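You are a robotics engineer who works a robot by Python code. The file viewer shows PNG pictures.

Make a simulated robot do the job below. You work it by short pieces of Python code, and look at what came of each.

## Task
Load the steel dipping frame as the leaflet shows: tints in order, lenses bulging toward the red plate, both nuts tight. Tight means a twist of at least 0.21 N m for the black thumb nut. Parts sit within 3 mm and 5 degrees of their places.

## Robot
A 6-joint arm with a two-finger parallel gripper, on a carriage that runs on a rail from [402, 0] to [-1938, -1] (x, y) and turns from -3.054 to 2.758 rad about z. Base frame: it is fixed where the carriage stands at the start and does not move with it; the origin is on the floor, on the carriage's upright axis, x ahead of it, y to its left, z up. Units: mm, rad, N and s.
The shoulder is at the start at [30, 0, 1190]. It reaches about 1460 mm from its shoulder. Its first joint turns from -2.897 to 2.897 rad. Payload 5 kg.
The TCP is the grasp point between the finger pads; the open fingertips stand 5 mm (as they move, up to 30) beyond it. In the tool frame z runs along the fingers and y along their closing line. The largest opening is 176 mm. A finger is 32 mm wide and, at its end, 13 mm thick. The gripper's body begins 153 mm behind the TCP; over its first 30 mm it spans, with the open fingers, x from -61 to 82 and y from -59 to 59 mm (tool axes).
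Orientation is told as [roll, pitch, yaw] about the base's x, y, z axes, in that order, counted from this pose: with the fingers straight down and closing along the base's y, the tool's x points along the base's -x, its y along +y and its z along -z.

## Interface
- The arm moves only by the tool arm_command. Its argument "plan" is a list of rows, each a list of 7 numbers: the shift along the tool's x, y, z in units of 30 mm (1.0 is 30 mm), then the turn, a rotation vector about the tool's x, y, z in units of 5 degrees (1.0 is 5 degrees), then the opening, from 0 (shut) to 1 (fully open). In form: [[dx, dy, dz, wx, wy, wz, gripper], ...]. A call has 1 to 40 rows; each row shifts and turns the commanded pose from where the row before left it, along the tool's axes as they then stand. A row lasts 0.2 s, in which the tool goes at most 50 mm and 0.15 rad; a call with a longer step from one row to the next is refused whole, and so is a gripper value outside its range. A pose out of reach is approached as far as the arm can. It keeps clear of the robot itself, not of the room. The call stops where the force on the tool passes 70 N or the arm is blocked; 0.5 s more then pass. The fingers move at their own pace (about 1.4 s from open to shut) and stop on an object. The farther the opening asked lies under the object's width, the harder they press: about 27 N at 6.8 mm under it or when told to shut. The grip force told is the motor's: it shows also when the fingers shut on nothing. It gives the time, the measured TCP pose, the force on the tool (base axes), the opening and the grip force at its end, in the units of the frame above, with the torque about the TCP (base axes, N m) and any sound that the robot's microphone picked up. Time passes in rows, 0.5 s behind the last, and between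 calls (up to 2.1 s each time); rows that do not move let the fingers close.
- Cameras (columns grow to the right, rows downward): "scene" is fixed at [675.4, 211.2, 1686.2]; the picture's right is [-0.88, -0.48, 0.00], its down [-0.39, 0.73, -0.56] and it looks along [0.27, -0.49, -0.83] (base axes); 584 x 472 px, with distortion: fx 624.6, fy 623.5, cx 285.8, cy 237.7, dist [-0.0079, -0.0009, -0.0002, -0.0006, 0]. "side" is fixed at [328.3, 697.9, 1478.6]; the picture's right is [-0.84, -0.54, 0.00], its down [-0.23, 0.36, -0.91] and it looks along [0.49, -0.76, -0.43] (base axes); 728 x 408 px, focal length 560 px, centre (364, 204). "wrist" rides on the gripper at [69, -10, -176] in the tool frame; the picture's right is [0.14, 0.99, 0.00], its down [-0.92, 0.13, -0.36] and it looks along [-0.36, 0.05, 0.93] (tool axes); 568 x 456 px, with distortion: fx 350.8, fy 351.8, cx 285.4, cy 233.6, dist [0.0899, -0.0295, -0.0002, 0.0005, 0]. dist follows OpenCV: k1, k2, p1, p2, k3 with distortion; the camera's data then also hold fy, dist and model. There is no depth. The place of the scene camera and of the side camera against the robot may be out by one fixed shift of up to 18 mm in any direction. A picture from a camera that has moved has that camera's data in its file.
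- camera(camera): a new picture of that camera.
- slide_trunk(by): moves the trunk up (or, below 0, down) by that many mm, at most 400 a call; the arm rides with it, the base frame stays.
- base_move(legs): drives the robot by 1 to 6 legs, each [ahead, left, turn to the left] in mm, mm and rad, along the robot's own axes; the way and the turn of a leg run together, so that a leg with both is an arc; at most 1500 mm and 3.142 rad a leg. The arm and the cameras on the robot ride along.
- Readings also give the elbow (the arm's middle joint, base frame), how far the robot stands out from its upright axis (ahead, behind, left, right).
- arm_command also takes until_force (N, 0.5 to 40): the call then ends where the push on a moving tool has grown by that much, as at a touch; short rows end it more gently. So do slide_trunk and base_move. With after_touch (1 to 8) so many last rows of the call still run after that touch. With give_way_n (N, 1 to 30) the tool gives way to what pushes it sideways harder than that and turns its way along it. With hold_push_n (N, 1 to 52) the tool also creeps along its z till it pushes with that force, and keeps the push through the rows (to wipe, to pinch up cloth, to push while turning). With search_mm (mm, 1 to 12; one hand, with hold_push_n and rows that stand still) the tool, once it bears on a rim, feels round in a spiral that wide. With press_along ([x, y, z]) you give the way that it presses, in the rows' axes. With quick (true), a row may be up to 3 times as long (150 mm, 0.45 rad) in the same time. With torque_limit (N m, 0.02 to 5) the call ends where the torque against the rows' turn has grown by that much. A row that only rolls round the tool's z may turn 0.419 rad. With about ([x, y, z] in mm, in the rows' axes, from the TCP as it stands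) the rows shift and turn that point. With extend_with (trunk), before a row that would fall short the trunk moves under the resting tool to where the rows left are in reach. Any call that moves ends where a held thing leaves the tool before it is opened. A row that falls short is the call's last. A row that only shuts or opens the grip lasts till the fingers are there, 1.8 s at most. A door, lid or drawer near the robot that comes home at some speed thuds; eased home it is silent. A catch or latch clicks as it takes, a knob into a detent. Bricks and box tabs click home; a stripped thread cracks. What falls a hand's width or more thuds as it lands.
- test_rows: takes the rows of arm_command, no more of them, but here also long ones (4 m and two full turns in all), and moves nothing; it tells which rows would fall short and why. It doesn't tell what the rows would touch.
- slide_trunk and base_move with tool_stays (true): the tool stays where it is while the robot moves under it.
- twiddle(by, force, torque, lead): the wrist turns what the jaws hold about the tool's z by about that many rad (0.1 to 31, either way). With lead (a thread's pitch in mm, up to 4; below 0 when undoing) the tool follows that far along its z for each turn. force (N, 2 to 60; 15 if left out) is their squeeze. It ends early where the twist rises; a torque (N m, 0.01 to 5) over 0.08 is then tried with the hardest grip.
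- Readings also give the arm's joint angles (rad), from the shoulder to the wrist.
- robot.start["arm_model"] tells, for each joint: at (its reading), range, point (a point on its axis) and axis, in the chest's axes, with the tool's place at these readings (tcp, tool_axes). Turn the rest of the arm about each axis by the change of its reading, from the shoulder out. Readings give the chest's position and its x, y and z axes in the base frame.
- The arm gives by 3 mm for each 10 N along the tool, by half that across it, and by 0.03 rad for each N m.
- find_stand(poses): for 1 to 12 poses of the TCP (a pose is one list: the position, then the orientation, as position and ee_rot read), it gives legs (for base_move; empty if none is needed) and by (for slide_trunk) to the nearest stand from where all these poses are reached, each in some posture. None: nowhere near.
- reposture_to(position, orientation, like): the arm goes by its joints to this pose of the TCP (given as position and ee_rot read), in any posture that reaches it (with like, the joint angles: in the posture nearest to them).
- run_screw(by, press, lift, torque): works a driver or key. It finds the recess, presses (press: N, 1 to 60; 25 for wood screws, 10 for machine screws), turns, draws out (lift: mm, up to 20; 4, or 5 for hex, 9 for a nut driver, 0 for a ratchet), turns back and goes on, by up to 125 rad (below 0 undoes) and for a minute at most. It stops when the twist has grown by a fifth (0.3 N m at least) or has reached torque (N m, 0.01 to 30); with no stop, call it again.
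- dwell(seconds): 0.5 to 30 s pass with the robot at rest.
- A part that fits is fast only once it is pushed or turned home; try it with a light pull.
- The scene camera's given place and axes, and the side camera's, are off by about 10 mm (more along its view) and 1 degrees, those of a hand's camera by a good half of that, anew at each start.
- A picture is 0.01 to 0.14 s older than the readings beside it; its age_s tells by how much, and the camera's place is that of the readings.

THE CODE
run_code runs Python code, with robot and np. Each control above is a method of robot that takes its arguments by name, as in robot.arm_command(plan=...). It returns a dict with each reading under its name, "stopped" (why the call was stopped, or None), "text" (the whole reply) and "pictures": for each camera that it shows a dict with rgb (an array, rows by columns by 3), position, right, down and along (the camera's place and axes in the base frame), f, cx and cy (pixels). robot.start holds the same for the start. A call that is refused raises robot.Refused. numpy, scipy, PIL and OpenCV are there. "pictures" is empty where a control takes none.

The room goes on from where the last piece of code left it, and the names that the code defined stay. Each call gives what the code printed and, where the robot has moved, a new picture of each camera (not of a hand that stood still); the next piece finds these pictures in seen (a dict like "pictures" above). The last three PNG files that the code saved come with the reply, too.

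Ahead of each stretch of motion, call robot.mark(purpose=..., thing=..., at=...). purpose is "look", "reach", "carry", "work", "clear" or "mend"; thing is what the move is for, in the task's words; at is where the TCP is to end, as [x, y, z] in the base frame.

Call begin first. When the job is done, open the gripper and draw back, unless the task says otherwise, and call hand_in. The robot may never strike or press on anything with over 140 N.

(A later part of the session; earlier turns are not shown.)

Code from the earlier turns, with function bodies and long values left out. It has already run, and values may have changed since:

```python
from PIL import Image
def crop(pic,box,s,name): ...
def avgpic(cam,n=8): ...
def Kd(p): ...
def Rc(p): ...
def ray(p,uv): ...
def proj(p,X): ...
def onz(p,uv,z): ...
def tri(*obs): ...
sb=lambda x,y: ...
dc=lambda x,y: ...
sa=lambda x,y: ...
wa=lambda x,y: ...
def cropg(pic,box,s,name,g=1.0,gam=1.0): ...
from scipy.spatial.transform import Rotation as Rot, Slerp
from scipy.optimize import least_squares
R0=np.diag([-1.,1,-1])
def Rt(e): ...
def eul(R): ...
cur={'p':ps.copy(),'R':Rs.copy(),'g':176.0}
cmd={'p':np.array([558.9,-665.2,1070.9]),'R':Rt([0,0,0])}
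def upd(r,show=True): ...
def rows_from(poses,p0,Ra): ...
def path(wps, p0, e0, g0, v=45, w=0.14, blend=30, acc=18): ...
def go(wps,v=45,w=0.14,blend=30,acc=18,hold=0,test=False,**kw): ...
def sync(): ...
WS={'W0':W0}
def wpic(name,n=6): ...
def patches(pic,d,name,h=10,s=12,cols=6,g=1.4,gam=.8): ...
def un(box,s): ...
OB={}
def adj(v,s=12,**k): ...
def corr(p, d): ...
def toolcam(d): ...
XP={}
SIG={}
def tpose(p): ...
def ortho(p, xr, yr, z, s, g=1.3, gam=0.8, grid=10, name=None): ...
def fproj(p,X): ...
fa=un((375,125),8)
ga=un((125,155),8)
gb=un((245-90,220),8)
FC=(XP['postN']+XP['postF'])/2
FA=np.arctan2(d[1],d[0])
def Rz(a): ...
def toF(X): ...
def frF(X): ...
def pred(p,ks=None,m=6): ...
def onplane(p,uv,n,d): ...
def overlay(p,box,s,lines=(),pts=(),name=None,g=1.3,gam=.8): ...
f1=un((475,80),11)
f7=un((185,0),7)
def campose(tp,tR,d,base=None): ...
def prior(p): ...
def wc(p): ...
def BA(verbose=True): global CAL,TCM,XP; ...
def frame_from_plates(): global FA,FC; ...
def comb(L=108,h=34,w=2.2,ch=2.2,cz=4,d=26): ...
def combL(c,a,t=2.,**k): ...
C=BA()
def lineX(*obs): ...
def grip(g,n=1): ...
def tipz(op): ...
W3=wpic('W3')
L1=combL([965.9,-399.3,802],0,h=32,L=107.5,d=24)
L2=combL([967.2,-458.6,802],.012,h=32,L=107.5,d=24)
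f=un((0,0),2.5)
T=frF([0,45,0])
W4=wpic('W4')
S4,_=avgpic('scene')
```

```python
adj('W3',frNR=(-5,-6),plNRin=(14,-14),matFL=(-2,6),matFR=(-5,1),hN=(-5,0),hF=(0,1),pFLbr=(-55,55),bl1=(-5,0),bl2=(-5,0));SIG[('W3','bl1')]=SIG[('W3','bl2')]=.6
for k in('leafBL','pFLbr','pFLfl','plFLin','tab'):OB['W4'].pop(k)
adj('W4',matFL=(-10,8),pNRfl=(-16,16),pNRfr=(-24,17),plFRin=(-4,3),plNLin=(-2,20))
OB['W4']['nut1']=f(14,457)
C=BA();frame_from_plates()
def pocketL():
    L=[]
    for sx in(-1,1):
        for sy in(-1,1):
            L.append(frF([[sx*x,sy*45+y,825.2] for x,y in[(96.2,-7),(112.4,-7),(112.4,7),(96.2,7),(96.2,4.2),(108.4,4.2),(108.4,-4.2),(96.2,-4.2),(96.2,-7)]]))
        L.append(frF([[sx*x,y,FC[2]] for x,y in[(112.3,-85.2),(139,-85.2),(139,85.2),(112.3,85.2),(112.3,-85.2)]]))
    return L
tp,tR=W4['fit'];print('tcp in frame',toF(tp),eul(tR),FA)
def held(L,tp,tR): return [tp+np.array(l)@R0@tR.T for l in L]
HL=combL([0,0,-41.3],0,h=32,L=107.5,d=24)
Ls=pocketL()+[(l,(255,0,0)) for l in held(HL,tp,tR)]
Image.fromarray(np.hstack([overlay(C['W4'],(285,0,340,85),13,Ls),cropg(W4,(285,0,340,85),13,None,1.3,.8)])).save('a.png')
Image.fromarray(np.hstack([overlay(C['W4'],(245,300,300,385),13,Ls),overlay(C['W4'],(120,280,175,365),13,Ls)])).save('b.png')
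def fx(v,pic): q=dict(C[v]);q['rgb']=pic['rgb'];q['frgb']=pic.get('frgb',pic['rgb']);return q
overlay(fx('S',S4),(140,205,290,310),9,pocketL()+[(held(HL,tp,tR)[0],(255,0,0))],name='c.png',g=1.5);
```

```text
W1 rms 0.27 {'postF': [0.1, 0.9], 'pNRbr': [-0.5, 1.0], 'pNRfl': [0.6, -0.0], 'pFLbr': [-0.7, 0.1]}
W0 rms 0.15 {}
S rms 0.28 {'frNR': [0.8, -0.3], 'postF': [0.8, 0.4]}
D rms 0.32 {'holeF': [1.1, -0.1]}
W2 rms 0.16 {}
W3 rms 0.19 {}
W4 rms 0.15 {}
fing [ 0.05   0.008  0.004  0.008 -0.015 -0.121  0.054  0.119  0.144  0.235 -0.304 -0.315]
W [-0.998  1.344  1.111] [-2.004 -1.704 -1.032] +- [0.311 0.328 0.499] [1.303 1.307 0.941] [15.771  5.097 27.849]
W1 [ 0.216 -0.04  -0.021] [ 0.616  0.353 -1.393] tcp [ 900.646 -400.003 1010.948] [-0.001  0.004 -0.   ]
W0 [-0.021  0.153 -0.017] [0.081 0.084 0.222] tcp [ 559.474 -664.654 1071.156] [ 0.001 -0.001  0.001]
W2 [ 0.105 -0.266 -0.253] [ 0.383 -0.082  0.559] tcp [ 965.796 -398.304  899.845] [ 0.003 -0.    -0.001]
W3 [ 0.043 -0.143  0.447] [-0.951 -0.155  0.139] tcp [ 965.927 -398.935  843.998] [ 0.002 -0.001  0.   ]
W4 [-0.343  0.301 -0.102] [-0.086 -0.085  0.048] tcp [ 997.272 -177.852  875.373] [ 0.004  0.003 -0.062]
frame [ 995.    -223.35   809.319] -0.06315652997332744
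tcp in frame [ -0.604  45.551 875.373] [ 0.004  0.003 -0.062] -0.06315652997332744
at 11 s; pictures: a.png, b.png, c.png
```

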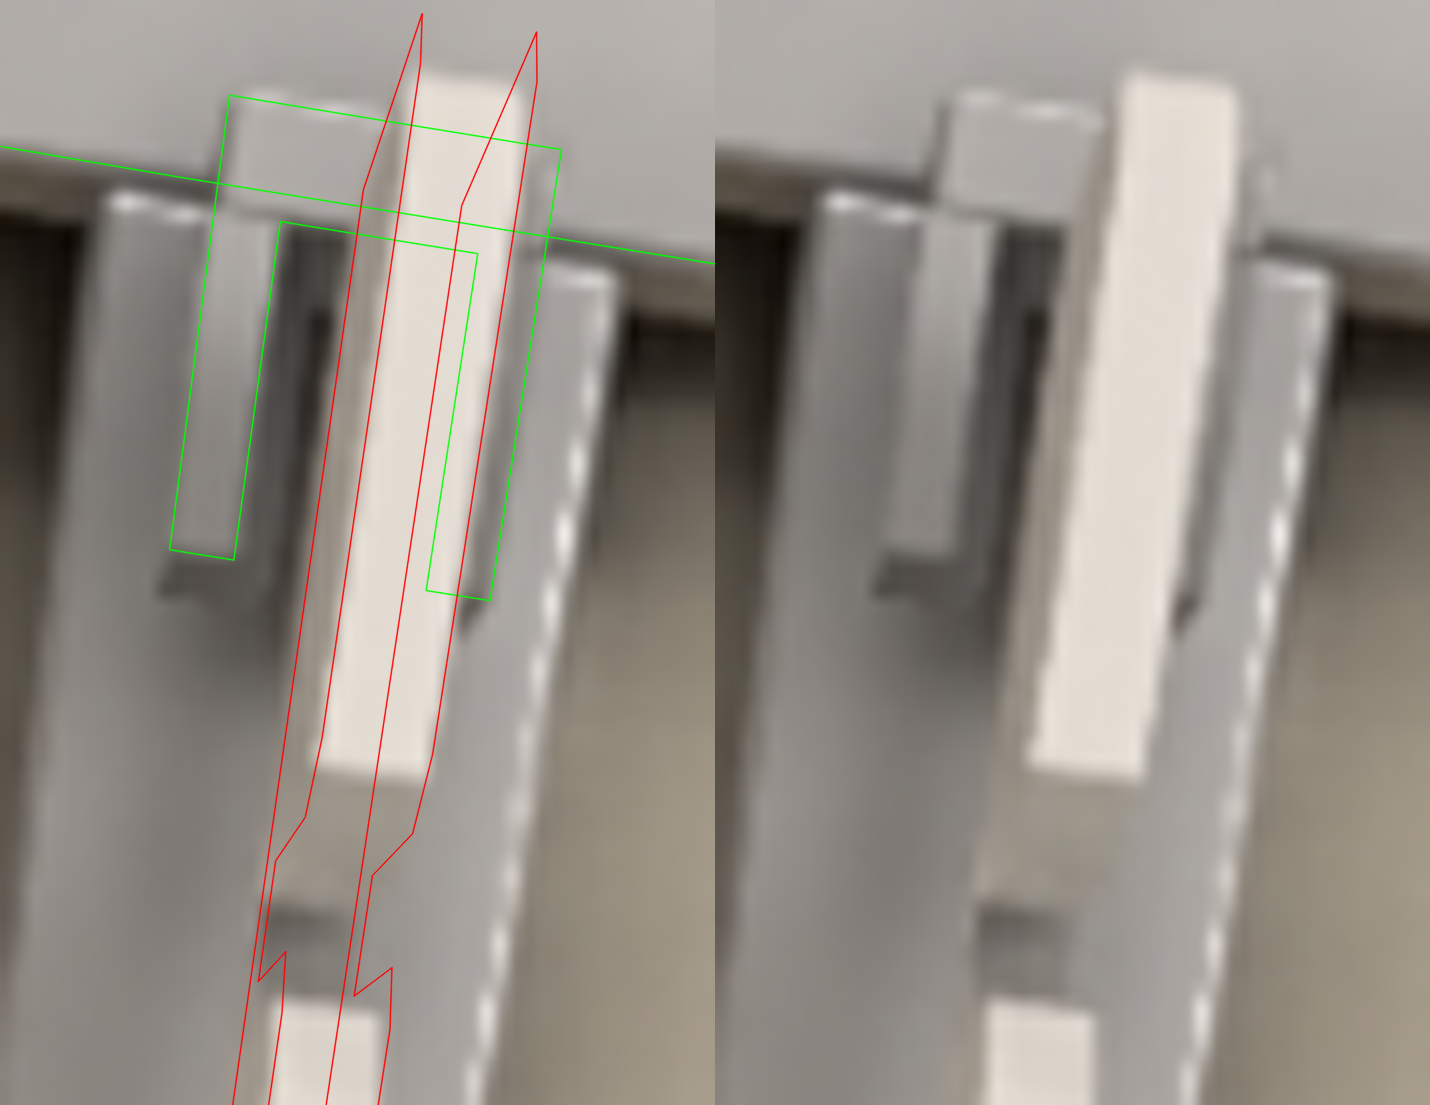

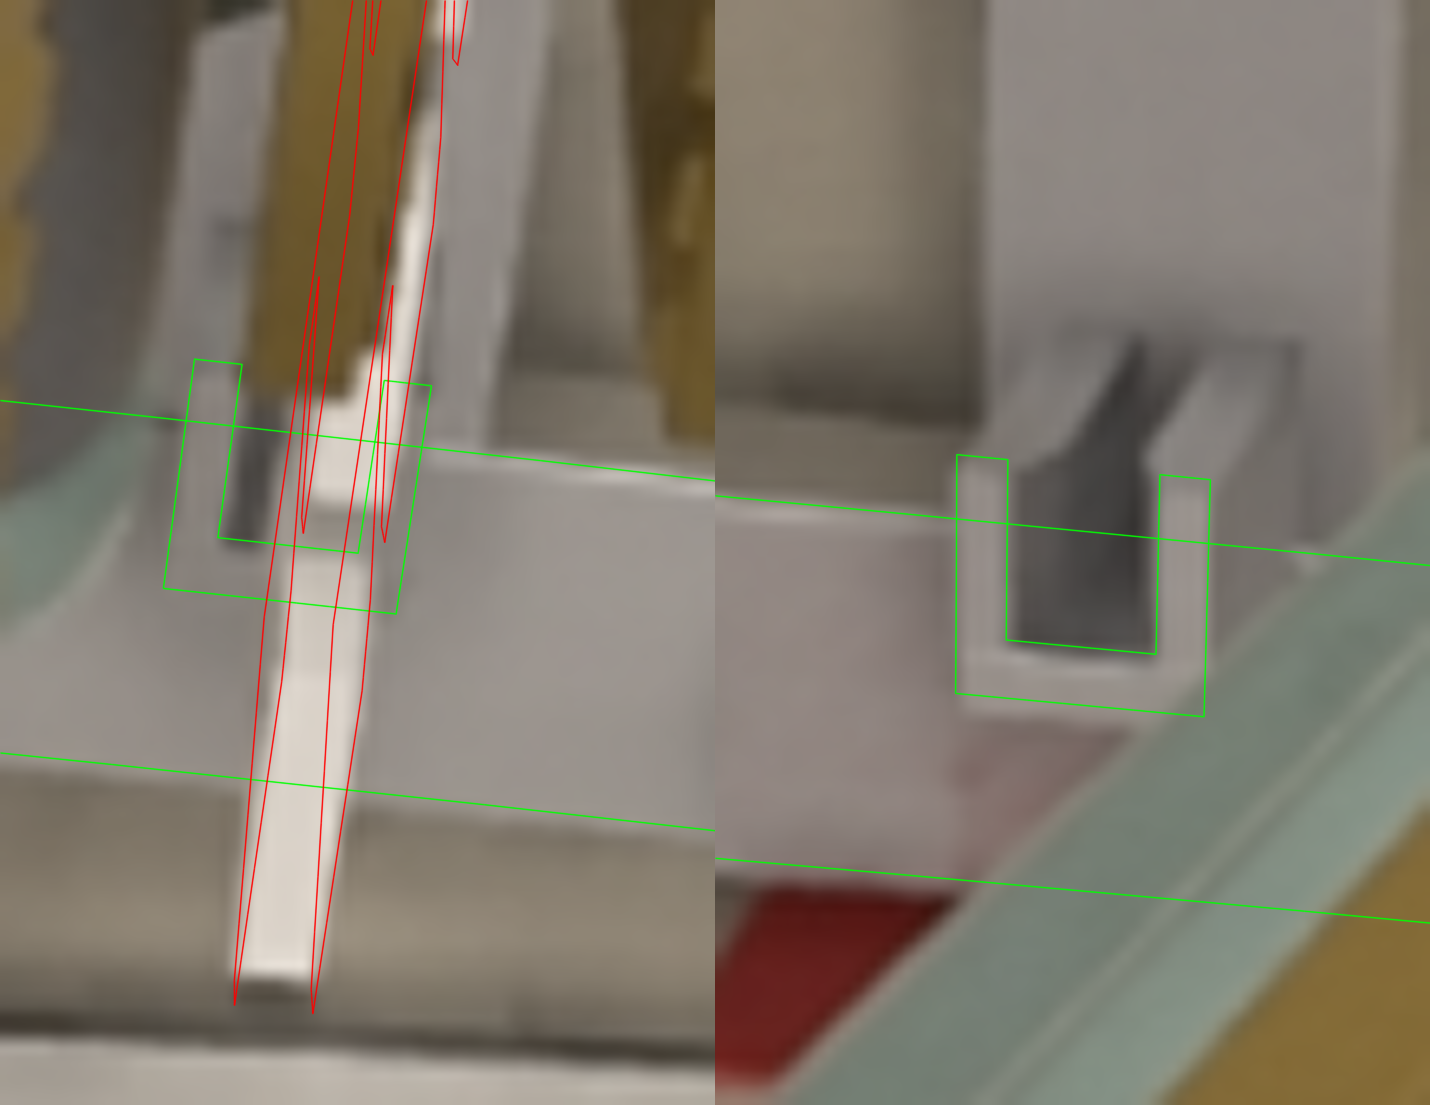

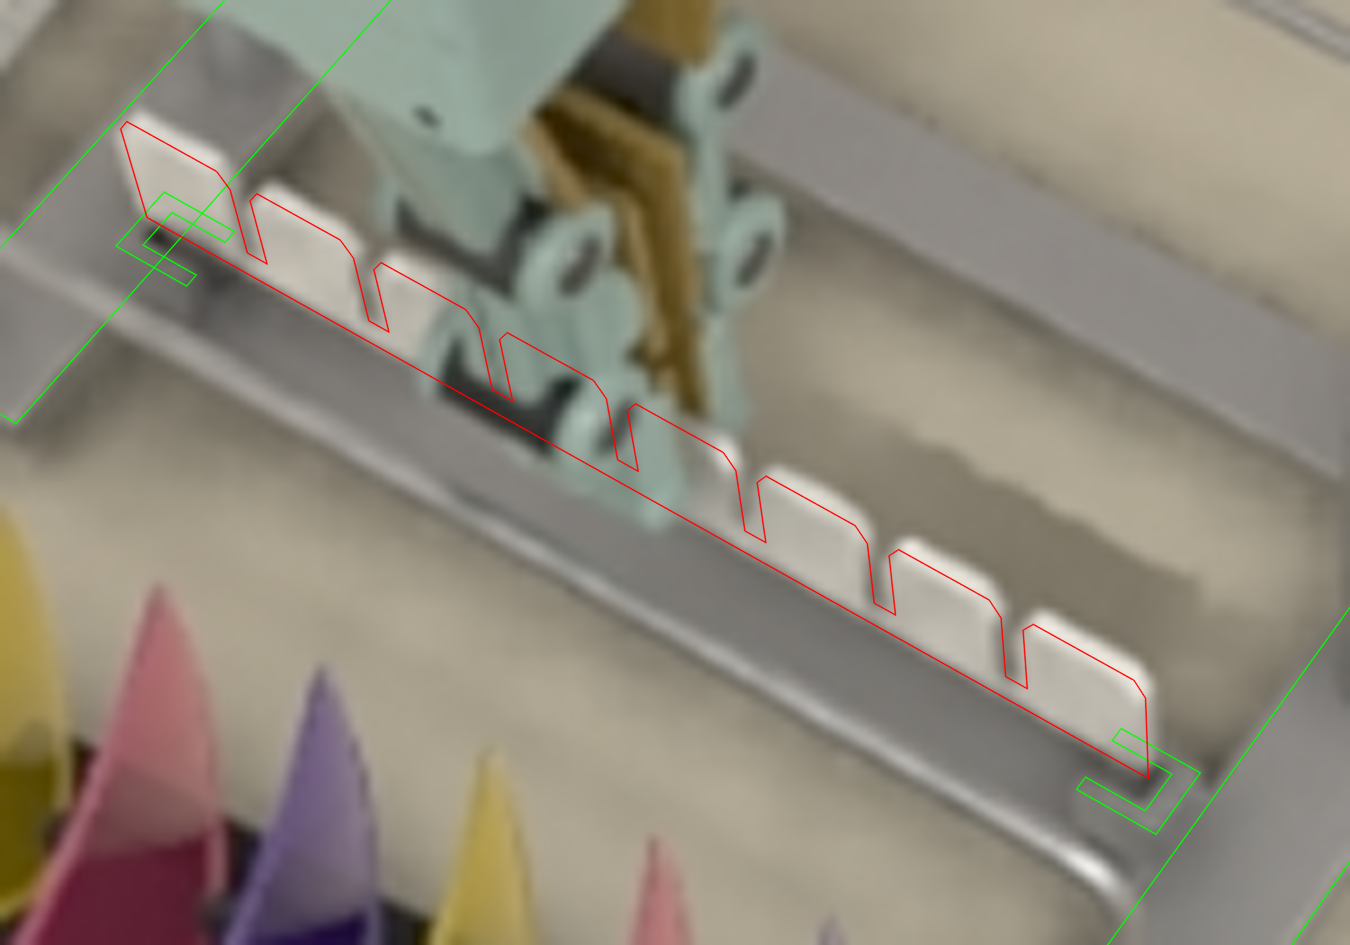

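```python
p=cmd['p']+Rz(FA)@[0.1,-0.6,0];e=cmd['e']+[-0.002,-0.002,-0.001]
r=go([([p[0],p[1],869],e,0),([p[0],p[1],845],e,0)],v=3.5,acc=3,blend=2,until_force=4)
```

```text
t 13.1 p [997.9, -179.6, 859.0] e [-0.005, -0.01, -0.062] F [-0.6, 0.0, 1.0] M [0.02, 0.22, -0.04] op 4.0 gf 22.7 stop stopped in row 8: the force on the tool changed by as much as was asked; the commanded pose now lies on the row's line, as far along as the tool got
  | joints allow a turn about the tool's z of: [3.142, -2.793]
  | stopped in row 8: the force on the tool changed by as much as was asked; the commanded pose now lies on the row's line, as far along as the tool got
at 13 s; pictures: scene, wrist, side
```

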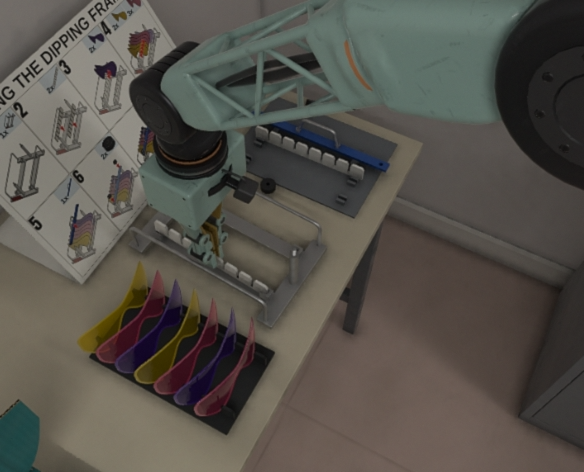

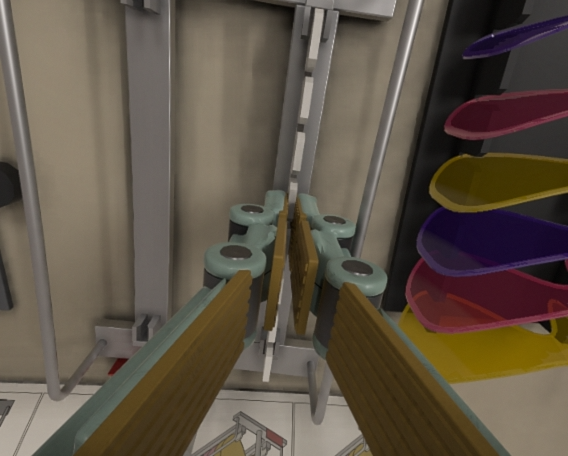

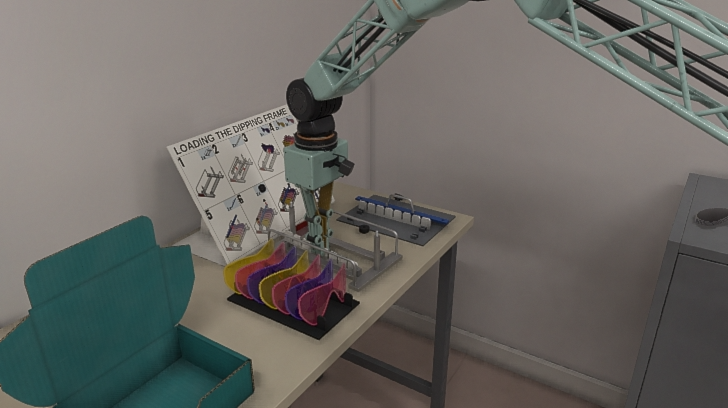

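```python
W5=wpic('W5');S5,_=avgpic('scene');D5,_=avgpic('side');print(tpose(W5)[0],eul(tpose(W5)[1]))
OB['W5']=pred(W5,['plFRin','plNLin','pNRfl','pNRfr','matFL'],m=2);patches(W5,OB['W5'],'a.png',h=12,s=10)
Image.fromarray(np.hstack([cropg(W5,(285,0,340,85),13,None,1.3,.8),cropg(W5,(245,300,300,385),13,None,1.3,.8)])).save('b.png')
Image.fromarray(np.vstack([cropg(S5,(140,205,290,310),9,None,1.5,.8),cropg(D5,(240,225,390,285),9,None,1.3,.8)])).save('c.png')
```

```text
[ 998.218 -178.029  857.712] [-0.003 -0.011 -0.062]
at 13 s; pictures: a.png, b.png, c.png
```

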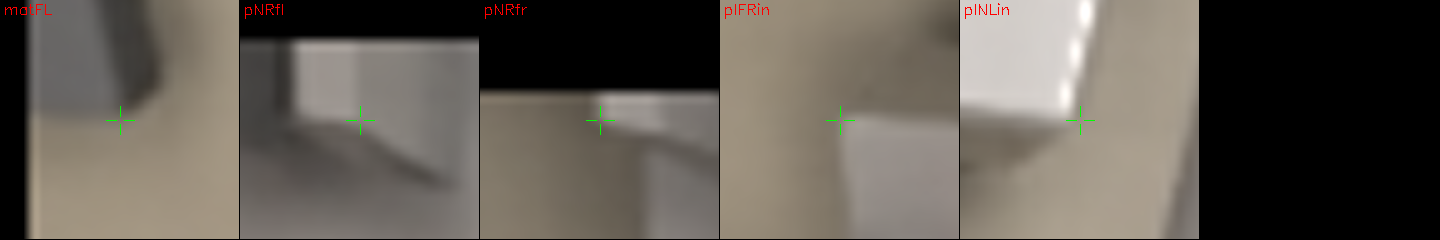

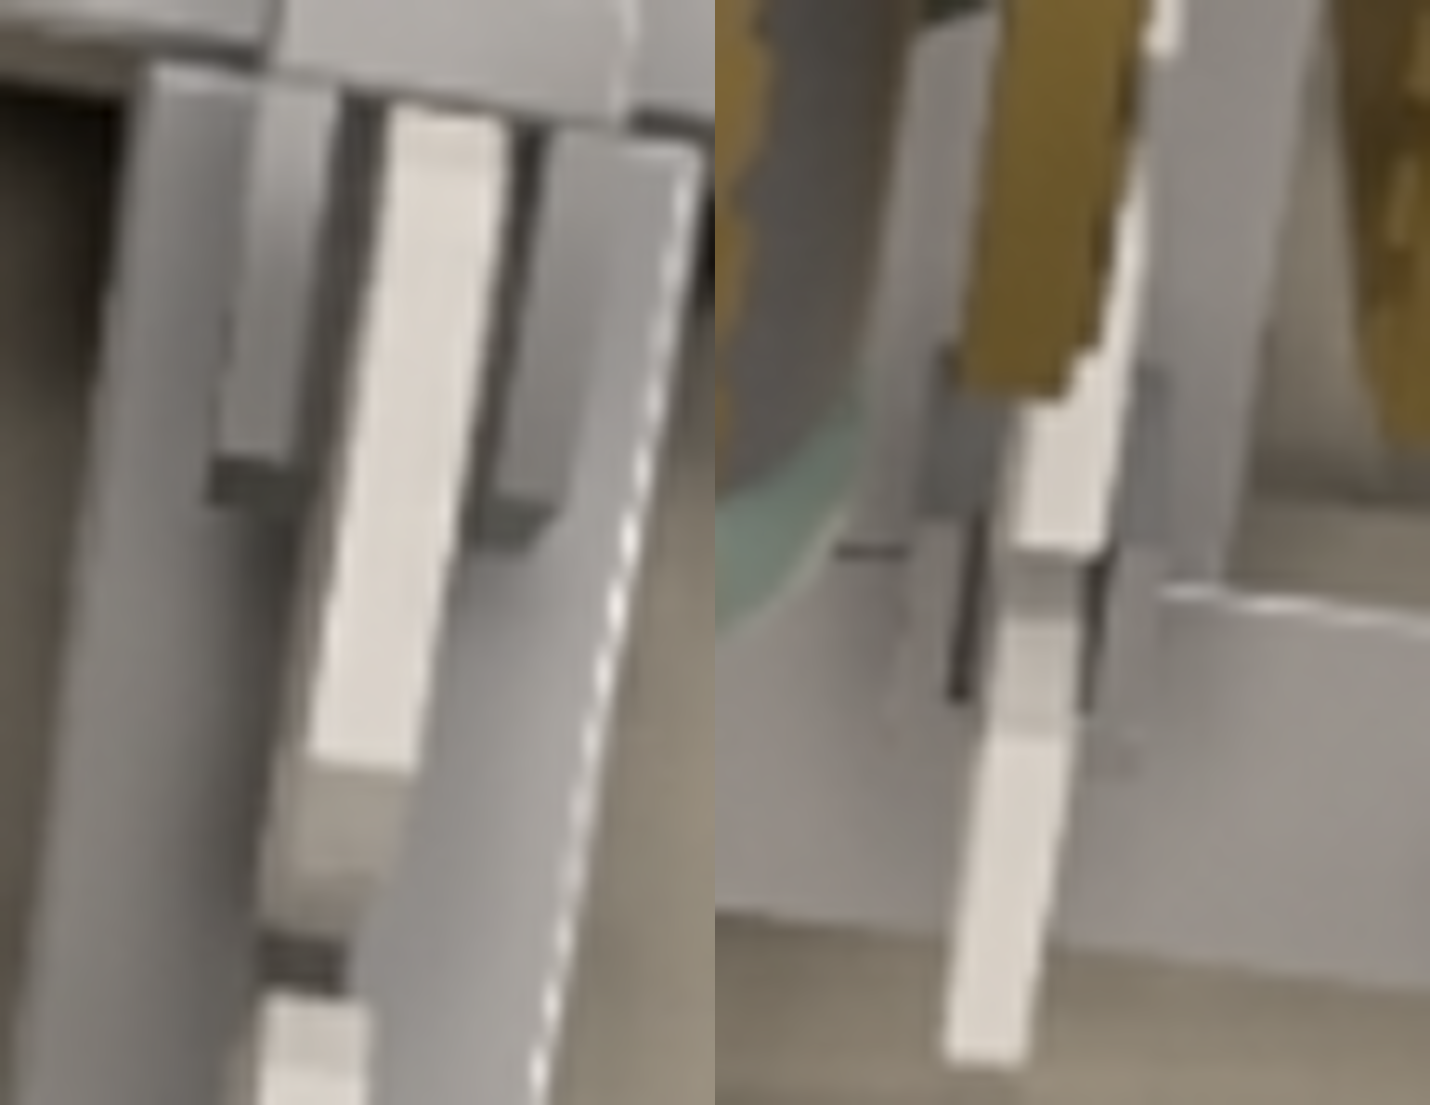

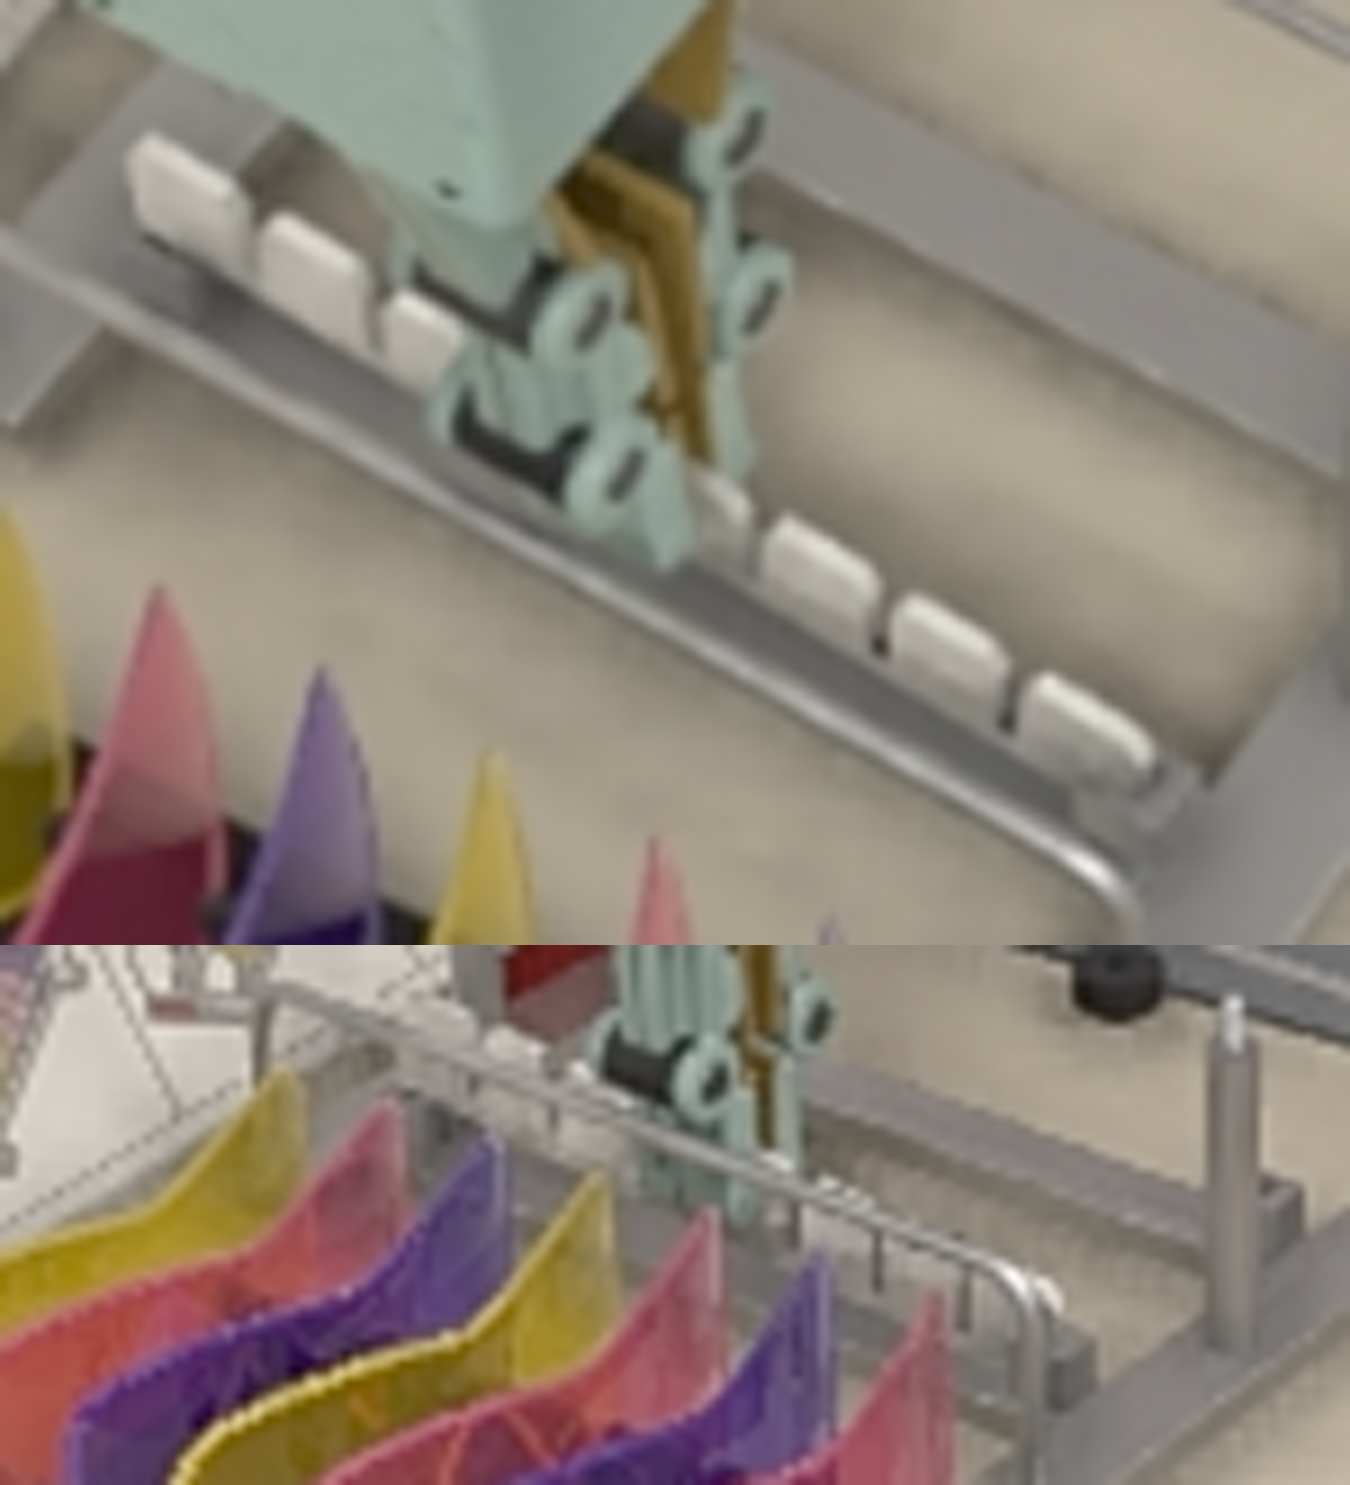

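```python
adj('W5',10,matFL=(2,-2),pNRfl=(-3,5),pNRfr=(-2,2),plFRin=(0,-4),plNLin=(-10,-2))
C=BA(False);frame_from_plates()
for v in('W3','W4','W5'):print(v,WS[v]['fit'][0],toF(WS[v]['fit'][0]),eul(WS[v]['fit'][1]))
from scipy.ndimage import map_coordinates,gaussian_filter1d
from scipy.signal import find_peaks
def profile(p,X):
    uv=fproj(p,X);return map_coordinates(p['frgb'].mean(2),[uv[:,1],uv[:,0]],order=3,mode='nearest')
def edges(xs,I,th=4,sg=2):
    g=gaussian_filter1d(I,sg,order=1)/(xs[1]-xs[0]);pk,_=find_peaks(np.abs(g),height=th);return [(round(float(xs[i]),1),int(g[i])) for i in pk]
xs=np.arange(850,1085,.1)
for v in('W1','W2','W3'):
    for z in(832,834):
        print(v,z,edges(xs,profile(C[v],np.c_[xs,np.full(len(xs),-399.1),np.full(len(xs),z)]),12))
xs=np.arange(-118,118,.1)
for v,y in(('W4',42),('W4',-45),('W5',41.9),('W5',-45),('W1',-45),('W1',45),('W2',-46),('W2',45),('W3',45)):
    print(v,y,[e for e in edges(xs,profile(C[v],frF(np.c_[xs,np.full(len(xs),y),np.full(len(xs),825.2)])),8) if abs(e[0])>93])
```

```text
frame [ 994.973 -223.49   809.264] -0.06307797031996182
W3 [ 965.937 -399.001  843.96 ] [ -17.914 -176.992  843.96 ] [ 0.002 -0.001  0.   ]
W4 [ 997.256 -177.95   875.211] [ -0.592  45.593 875.211] [ 0.004  0.003 -0.062]
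W5 [ 998.057 -178.658  858.617] [  0.252  44.937 858.617] [-0.004 -0.01  -0.062]
W1 832 [(857.6, 52), (881.4, -41), (885.4, 12), (888.3, 34), (908.4, -49), (911.5, -12), (914.6, 40), (935.1, -45), (941.4, 29), (945.7, 13), (962.2, -37), (967.6, 45), (989.3, -32), (994.0, 27), (1016.2, -50), (1021.0, 32), (1043.3, -45), (1047.3, 20), (1072.5, -40), (1077.2, 16)]
W1 834 [(857.5, 53), (881.1, -41), (885.1, 13), (887.9, 35), (907.9, -50), (911.1, -12), (914.1, 40), (934.6, -45), (940.8, 29), (945.1, 13), (961.5, -37), (966.8, 45), (988.4, -32), (993.1, 27), (1015.2, -50), (1020.0, 32), (1042.1, -46), (1046.1, 20), (1071.2, -40), (1075.8, 16)]
W2 832 [(860.1, 119), (881.1, -64), (885.4, -31), (887.1, 13), (888.8, 60), (908.2, -64), (914.9, 39), (935.0, -45), (938.6, -15), (941.3, 56), (961.9, -59), (967.8, 52), (988.9, -43), (994.3, 47), (1016.0, -56), (1020.4, 31), (1026.1, 15), (1042.4, -55), (1046.8, 36), (1072.2, -57), (1075.3, 22)]
W2 834 [(860.4, 118), (881.2, -63), (885.5, -30), (887.1, 12), (888.8, 62), (908.1, -64), (914.8, 40), (934.7, -46), (938.3, -15), (940.9, 56), (961.4, -60), (967.3, 53), (988.2, -43), (993.5, 47), (1015.0, -56), (1019.4, 30), (1025.1, 15), (1041.3, -55), (1045.6, 37), (1070.8, -58), (1073.8, 22)]
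W3 832 [(860.4, 125), (881.2, -68), (885.6, -12), (888.7, 75), (908.1, -78), (910.7, 15), (913.8, 12), (915.0, 49), (934.9, -71), (936.9, 23), (937.9, -13), (941.4, 51), (945.4, -40), (951.8, -22), (963.1, -20), (1033.8, 49), (1036.6, 17), (1042.7, -39), (1045.9, 18), (1053.0, 19), (1071.7, -55)]
W3 834 [(860.8, 125), (881.4, -70), (885.7, -13), (888.9, 78), (908.0, -78), (910.6, 15), (913.6, 16), (914.8, 48), (934.5, -71), (936.5, 22), (940.9, 51), (944.9, -38), (951.2, -23), (962.5, -19), (1016.2, -12), (1032.4, 56), (1035.1, 12), (1041.2, -40), (1044.3, 18), (1051.4, 19), (1069.9, -55)]
W4 42 [(-112.7, 52), (-112.0, -35), (-108.5, -91), (108.9, 29)]
W4 -45 [(-94.2, 17), (109.2, 44), (110.6, -12), (113.6, -17)]
W5 41.9 [(-108.4, -92), (95.6, -10), (108.6, 37)]
W5 -45 [(-94.1, 14), (93.3, -16), (108.7, 38), (110.3, -8), (113.1, -9)]
W1 -45 [(-113.8, 14), (-107.9, -57), (-96.7, 36), (93.6, -26), (108.9, 31), (113.4, -15)]
W1 45 [(-116.2, 37), (-111.4, 11), (-108.2, -72), (-102.4, 8), (-99.1, -8), (-96.7, 62), (94.8, -26), (108.7, 29)]
W2 -46 [(-114.6, -10), (-112.2, 27), (-108.3, -112), (-95.7, 93)]
W2 45 [(-116.3, 13), (-113.7, 8), (94.7, -21), (97.4, 8), (102.9, -9), (108.3, 49), (109.9, -12)]
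W3 45 [(-117.3, 8), (-114.5, 32), (-111.8, -44), (94.2, -11), (106.1, -10), (107.9, 47), (109.6, -10)]
at 13 s; pictures: none, as the robot has not moved
```

```python
def withpic(cam,pic): q=dict(cam);q['rgb']=pic['rgb'];q['frgb']=pic.get('frgb',pic['rgb'].astype(float));return q
# hand frame H: like the base axes at yaw 0, origin at the TCP
def hcam(pic): return campose(np.zeros(3),R0,CAL[12:18],pic)
xs=np.arange(-112,120,.1)
for p in(W3,W4,W5): print(edges(xs,profile(hcam(p),np.c_[xs,0*xs,0*xs-12.5]),14))
def combfit(p,feats):
    o=hcam(p)['position']
    def res(x):
        r=[]
        for (a,b),m in feats:
            X=np.array([x[0],x[1]])+np.array([[np.cos(x[2]),-np.sin(x[2])],[np.sin(x[2]),np.cos(x[2])]])@[a,b]
            r.append(o[0]+(X[0]-o[0])*(-12.5-o[2])/(X[1]-o[2])-m)
        return r
    s=least_squares(res,[0,-12.5,0]);print(s.x,s.fun);return s.x
```

```text
[(-105.7, 125), (-84.8, -69), (-77.2, 76), (-57.9, -78), (-55.1, 15), (-52.1, 14), (-50.9, 48), (-30.9, -71), (-28.9, 22), (-24.4, 50), (-20.4, -38), (-14.0, -23), (-2.6, -19), (68.2, 55), (77.1, -39), (80.3, 18), (87.4, 18), (106.1, -55)]
[(-105.7, 61), (-84.8, -75), (-80.4, -18), (-77.2, 86), (-57.9, -76), (-52.2, 24), (-50.9, 50), (-30.9, -69), (-29.0, 16), (-24.4, 49), (-20.4, -32), (-13.7, -33), (-2.7, -19), (1.7, 25), (43.4, -15), (68.2, 65), (71.0, 18), (77.1, -48), (80.3, 29), (106.2, -107), (111.1, 64), (117.1, -24), (118.5, 22)]
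[(-105.3, -65), (-104.6, 131), (-103.1, 15), (-85.0, -67), (-81.7, -19), (-79.4, -33), (-77.4, 121), (-75.0, 18), (-58.8, -84), (-55.8, -50), (-51.9, 102), (-32.1, -73), (-29.8, -24), (-28.1, 25), (-25.5, 61), (-21.6, -22), (-14.1, -32), (-5.0, -16), (1.2, 20), (68.2, 60), (70.8, 19), (79.7, -68), (84.1, 28), (91.3, 18), (111.8, -49), (118.0, -17), (119.6, 16)]
at 13 s; pictures: none, as the robot has not moved
```

```python
F_=[(-108,-4),(-87,0),(-79.3,-4),(-60,0),(-33,0),(75,0),(103.8,0)]
x4=combfit(W4,list(zip(F_,[-105.7,-84.8,-77.2,-57.9,-30.9,77.1,106.2])))
x5=combfit(W5,list(zip(F_,[-104.6,-85.0,-77.4,-58.8,-32.1,79.7,111.8])))
CK=dict(L=108,h=30,w=1.8,ch=4.2,cz=4,d=22)
def combH(x): 
    P=comb(**CK)-[0,30];c,s=np.cos(x[2]),np.sin(x[2]);P=P@np.array([[c,s],[-s,c]])+x[:2]
    return [np.c_[P[:,0],np.full(len(P),y),P[:,1]] for y in(2,-2)]
tp,tR=W5['fit'];L=held(combH(x5),tp,tR);print(toF(L[0][[0,1,-3,-2]]))
Image.fromarray(np.vstack([overlay(fx('S',S5),(140,205,290,310),9,pocketL()+[(L[0],(255,0,0))],g=1.5),overlay(fx('D',D5),(240,225,390,285),9,[(L[0],(255,0,0))])])).save('c.png')
```

```text
[  1.993 -11.759  -0.005] [ 0.239 -0.314  0.029 -0.057  0.065  0.201 -0.158]
[  1.087 -12.016   0.065] [ 0.242 -0.239  0.074 -0.137 -0.051  0.409 -0.291]
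[[-103.989   46.642  808.602]
 [-105.936   46.748  834.529]
 [ 109.457   46.994  850.702]
 [ 111.404   46.888  824.775]]
at 13 s; pictures: c.png
```

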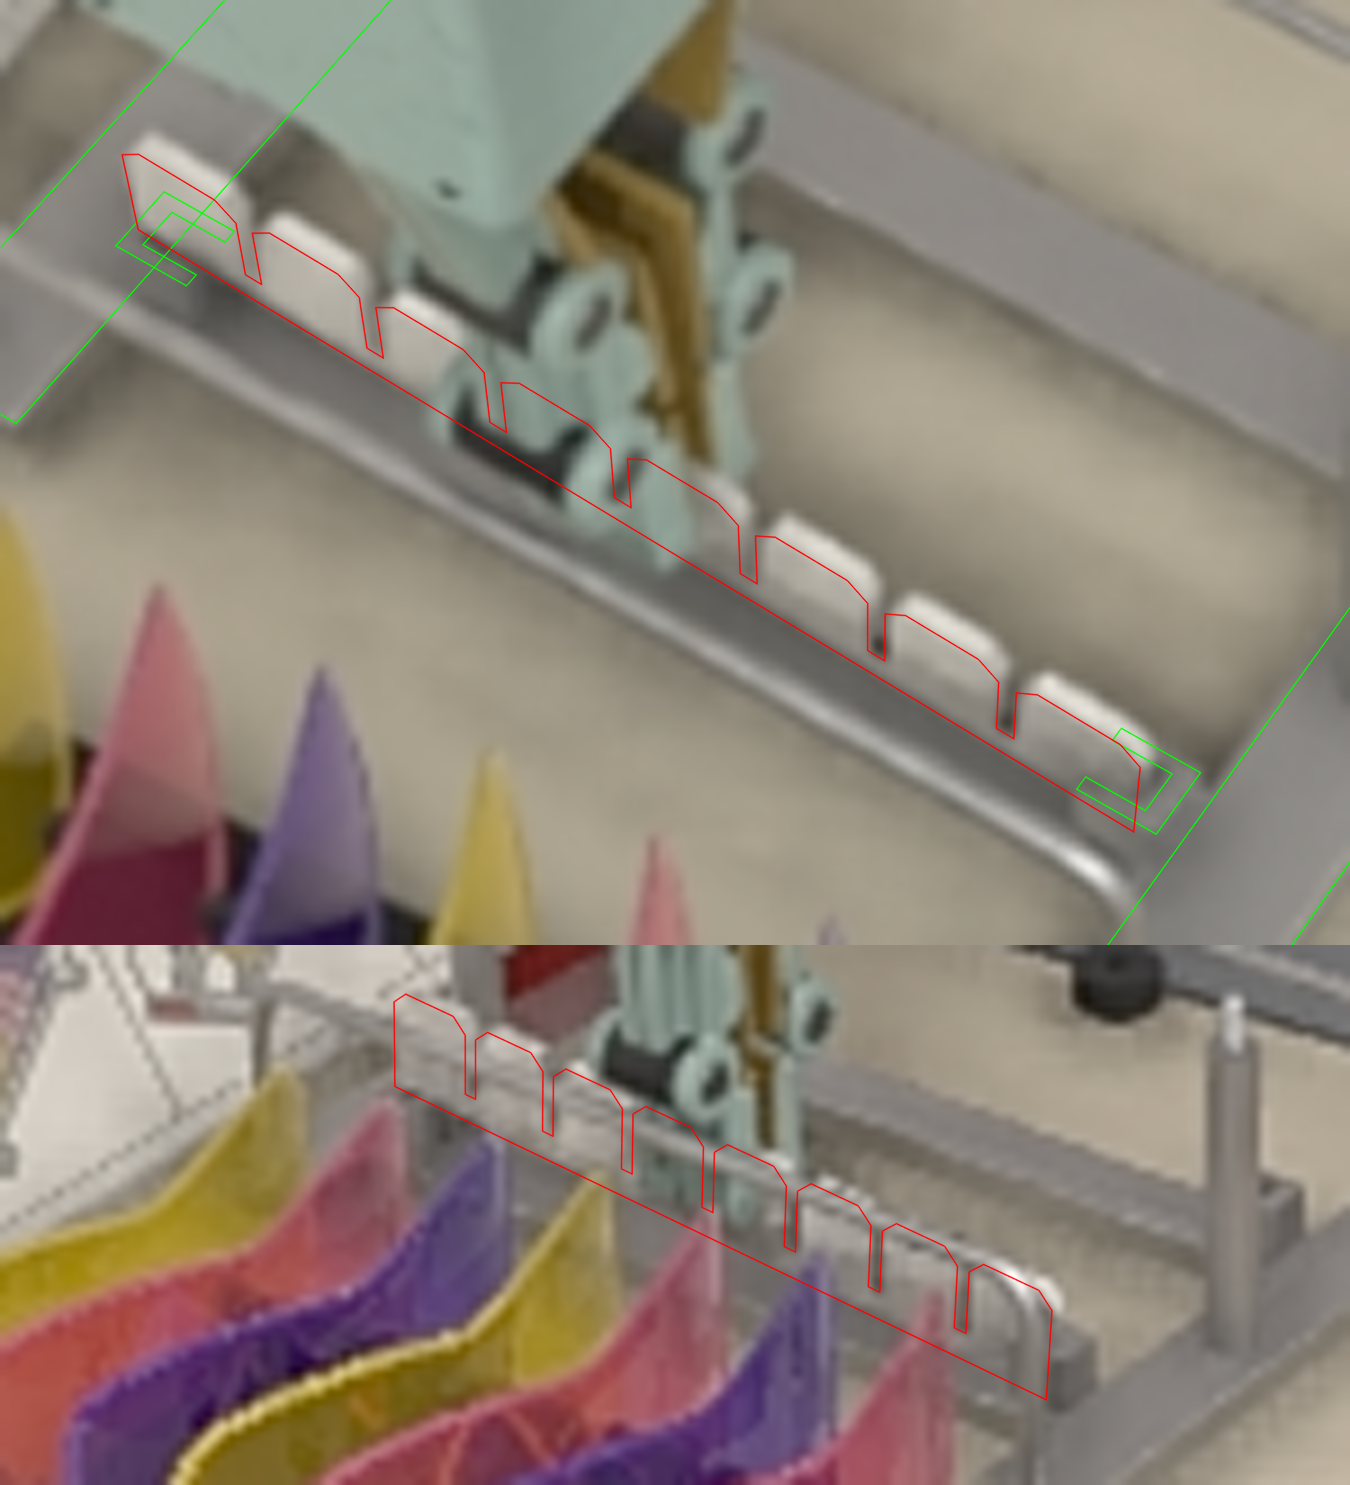

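```python
OFF=np.array([0.1,0.5,0.8])
# from here on cmd is kept in true (seen) coordinates
cmd['p']=np.array([p_:=997.52,-179.01,858.0])+OFF;cmd['e']=np.array([-0.002,-0.002,-0.0625])
def go(wps,v=45,w=0.14,blend=30,acc=18,hold=0,test=False,**kw):
    poses=path(wps,cmd['p'],cmd['e'],cur['g'],v,w,blend,acc); poses+= [poses[-1]]*hold
    rows=rows_from(poses,cmd['p'],Rt(cmd['e']))
    if test: 
        print(len(rows),robot.test_rows(plan=rows)['text']);return poses
    r=upd(robot.arm_command(plan=rows,**kw))
    cur['g']=wps[-1][2]
    if r['stopped'] is None:
        cmd['p']=np.array(wps[-1][0],float);cmd['e']=np.array(wps[-1][1],float)
    else:
        Ps=[cmd['p']]+[q[0] for q in poses];Es=[cmd['e']]
        for q in poses:
            e=eul(q[1]);e[2]+=2*np.pi*np.round((Es[-1][2]-e[2])/(2*np.pi));Es.append(e)
        Q=np.c_[Ps,Es];Q=np.vstack([np.linspace(a,b,60) for a,b in zip(Q[:-1],Q[1:])])
        q=Q[np.argmin(np.linalg.norm(Q[:,:3]-cur['p'],axis=1))];cmd['p']=q[:3];cmd['e']=q[3:]
    print('  rows',len(rows),'cmd',cmd['p'],'err',cur['p']-cmd['p'],Rot.from_matrix(cur['R']@Rt(cmd['e']).T).as_rotvec(),'q',r['joint angles'])
    return r
def combpose(xh,cx,cy,cz,phi):
    th=xh[2]-phi;e=np.array([0,th,FA]);b=np.array([xh[0]+30*np.sin(xh[2]),0,xh[1]-30*np.cos(xh[2])])
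    return frF([cx,cy,cz])-Rot.from_euler('xyz',e).apply(b),e,0
xh=x5+[0,0,.002]
robot.mark(purpose='mend',thing='first white comb',at=list(map(float,combpose(xh,0,45,808.5,0)[0])))
go([combpose(xh,2.4,45,823.3,.04),combpose(xh,-0.1,45,823.3,.03)],v=4,w=.02,acc=3,blend=2,hold=1)
W6=wpic('W6');OB['W6']=pred(W6,['plFRin','plNLin','pNRfl','pNRfr','matFL','nut1'],m=2);patches(W6,OB['W6'],'a.png',h=12,s=10)
print(edges(xs,profile(hcam(W6),np.c_[xs,0*xs,0*xs-12.5]),14))
Image.fromarray(np.hstack([overlay(wc(W6),(285,0,340,85),13,pocketL()),overlay(wc(W6),(245,300,300,385),13,pocketL())])).save('b.png')
```

```text
t 14.1 p [995.4, -179.2, 864.9] e [-0.001, 0.032, -0.061] F [1.7, 0.0, 0.3] M [0.03, -0.02, 0.0] op 4.0 gf 23.0 stop None
  | joints allow a turn about the tool's z of: [3.142, -2.793]
  rows 5 cmd [ 996.167 -178.476  865.334] err [-0.767 -0.724 -0.434] [-0.001 -0.005  0.002] q [0.182, 1.086, 0.0, 1.15, -0.003, 0.937, -0.117]
[(-104.7, 72), (-85.0, -89), (-79.5, -19), (-77.4, 95), (-75.0, 23), (-58.8, -107), (-51.8, 55), (-32.0, -94), (-29.9, 36), (-25.5, 63), (-21.6, -22), (-13.7, -35), (-5.0, -15), (1.3, 26), (68.2, 59), (70.8, 21), (79.7, -66), (84.1, 29), (91.3, 18), (111.8, -57)]
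at 14 s; pictures: scene, wrist, side, a.png, b.png
```

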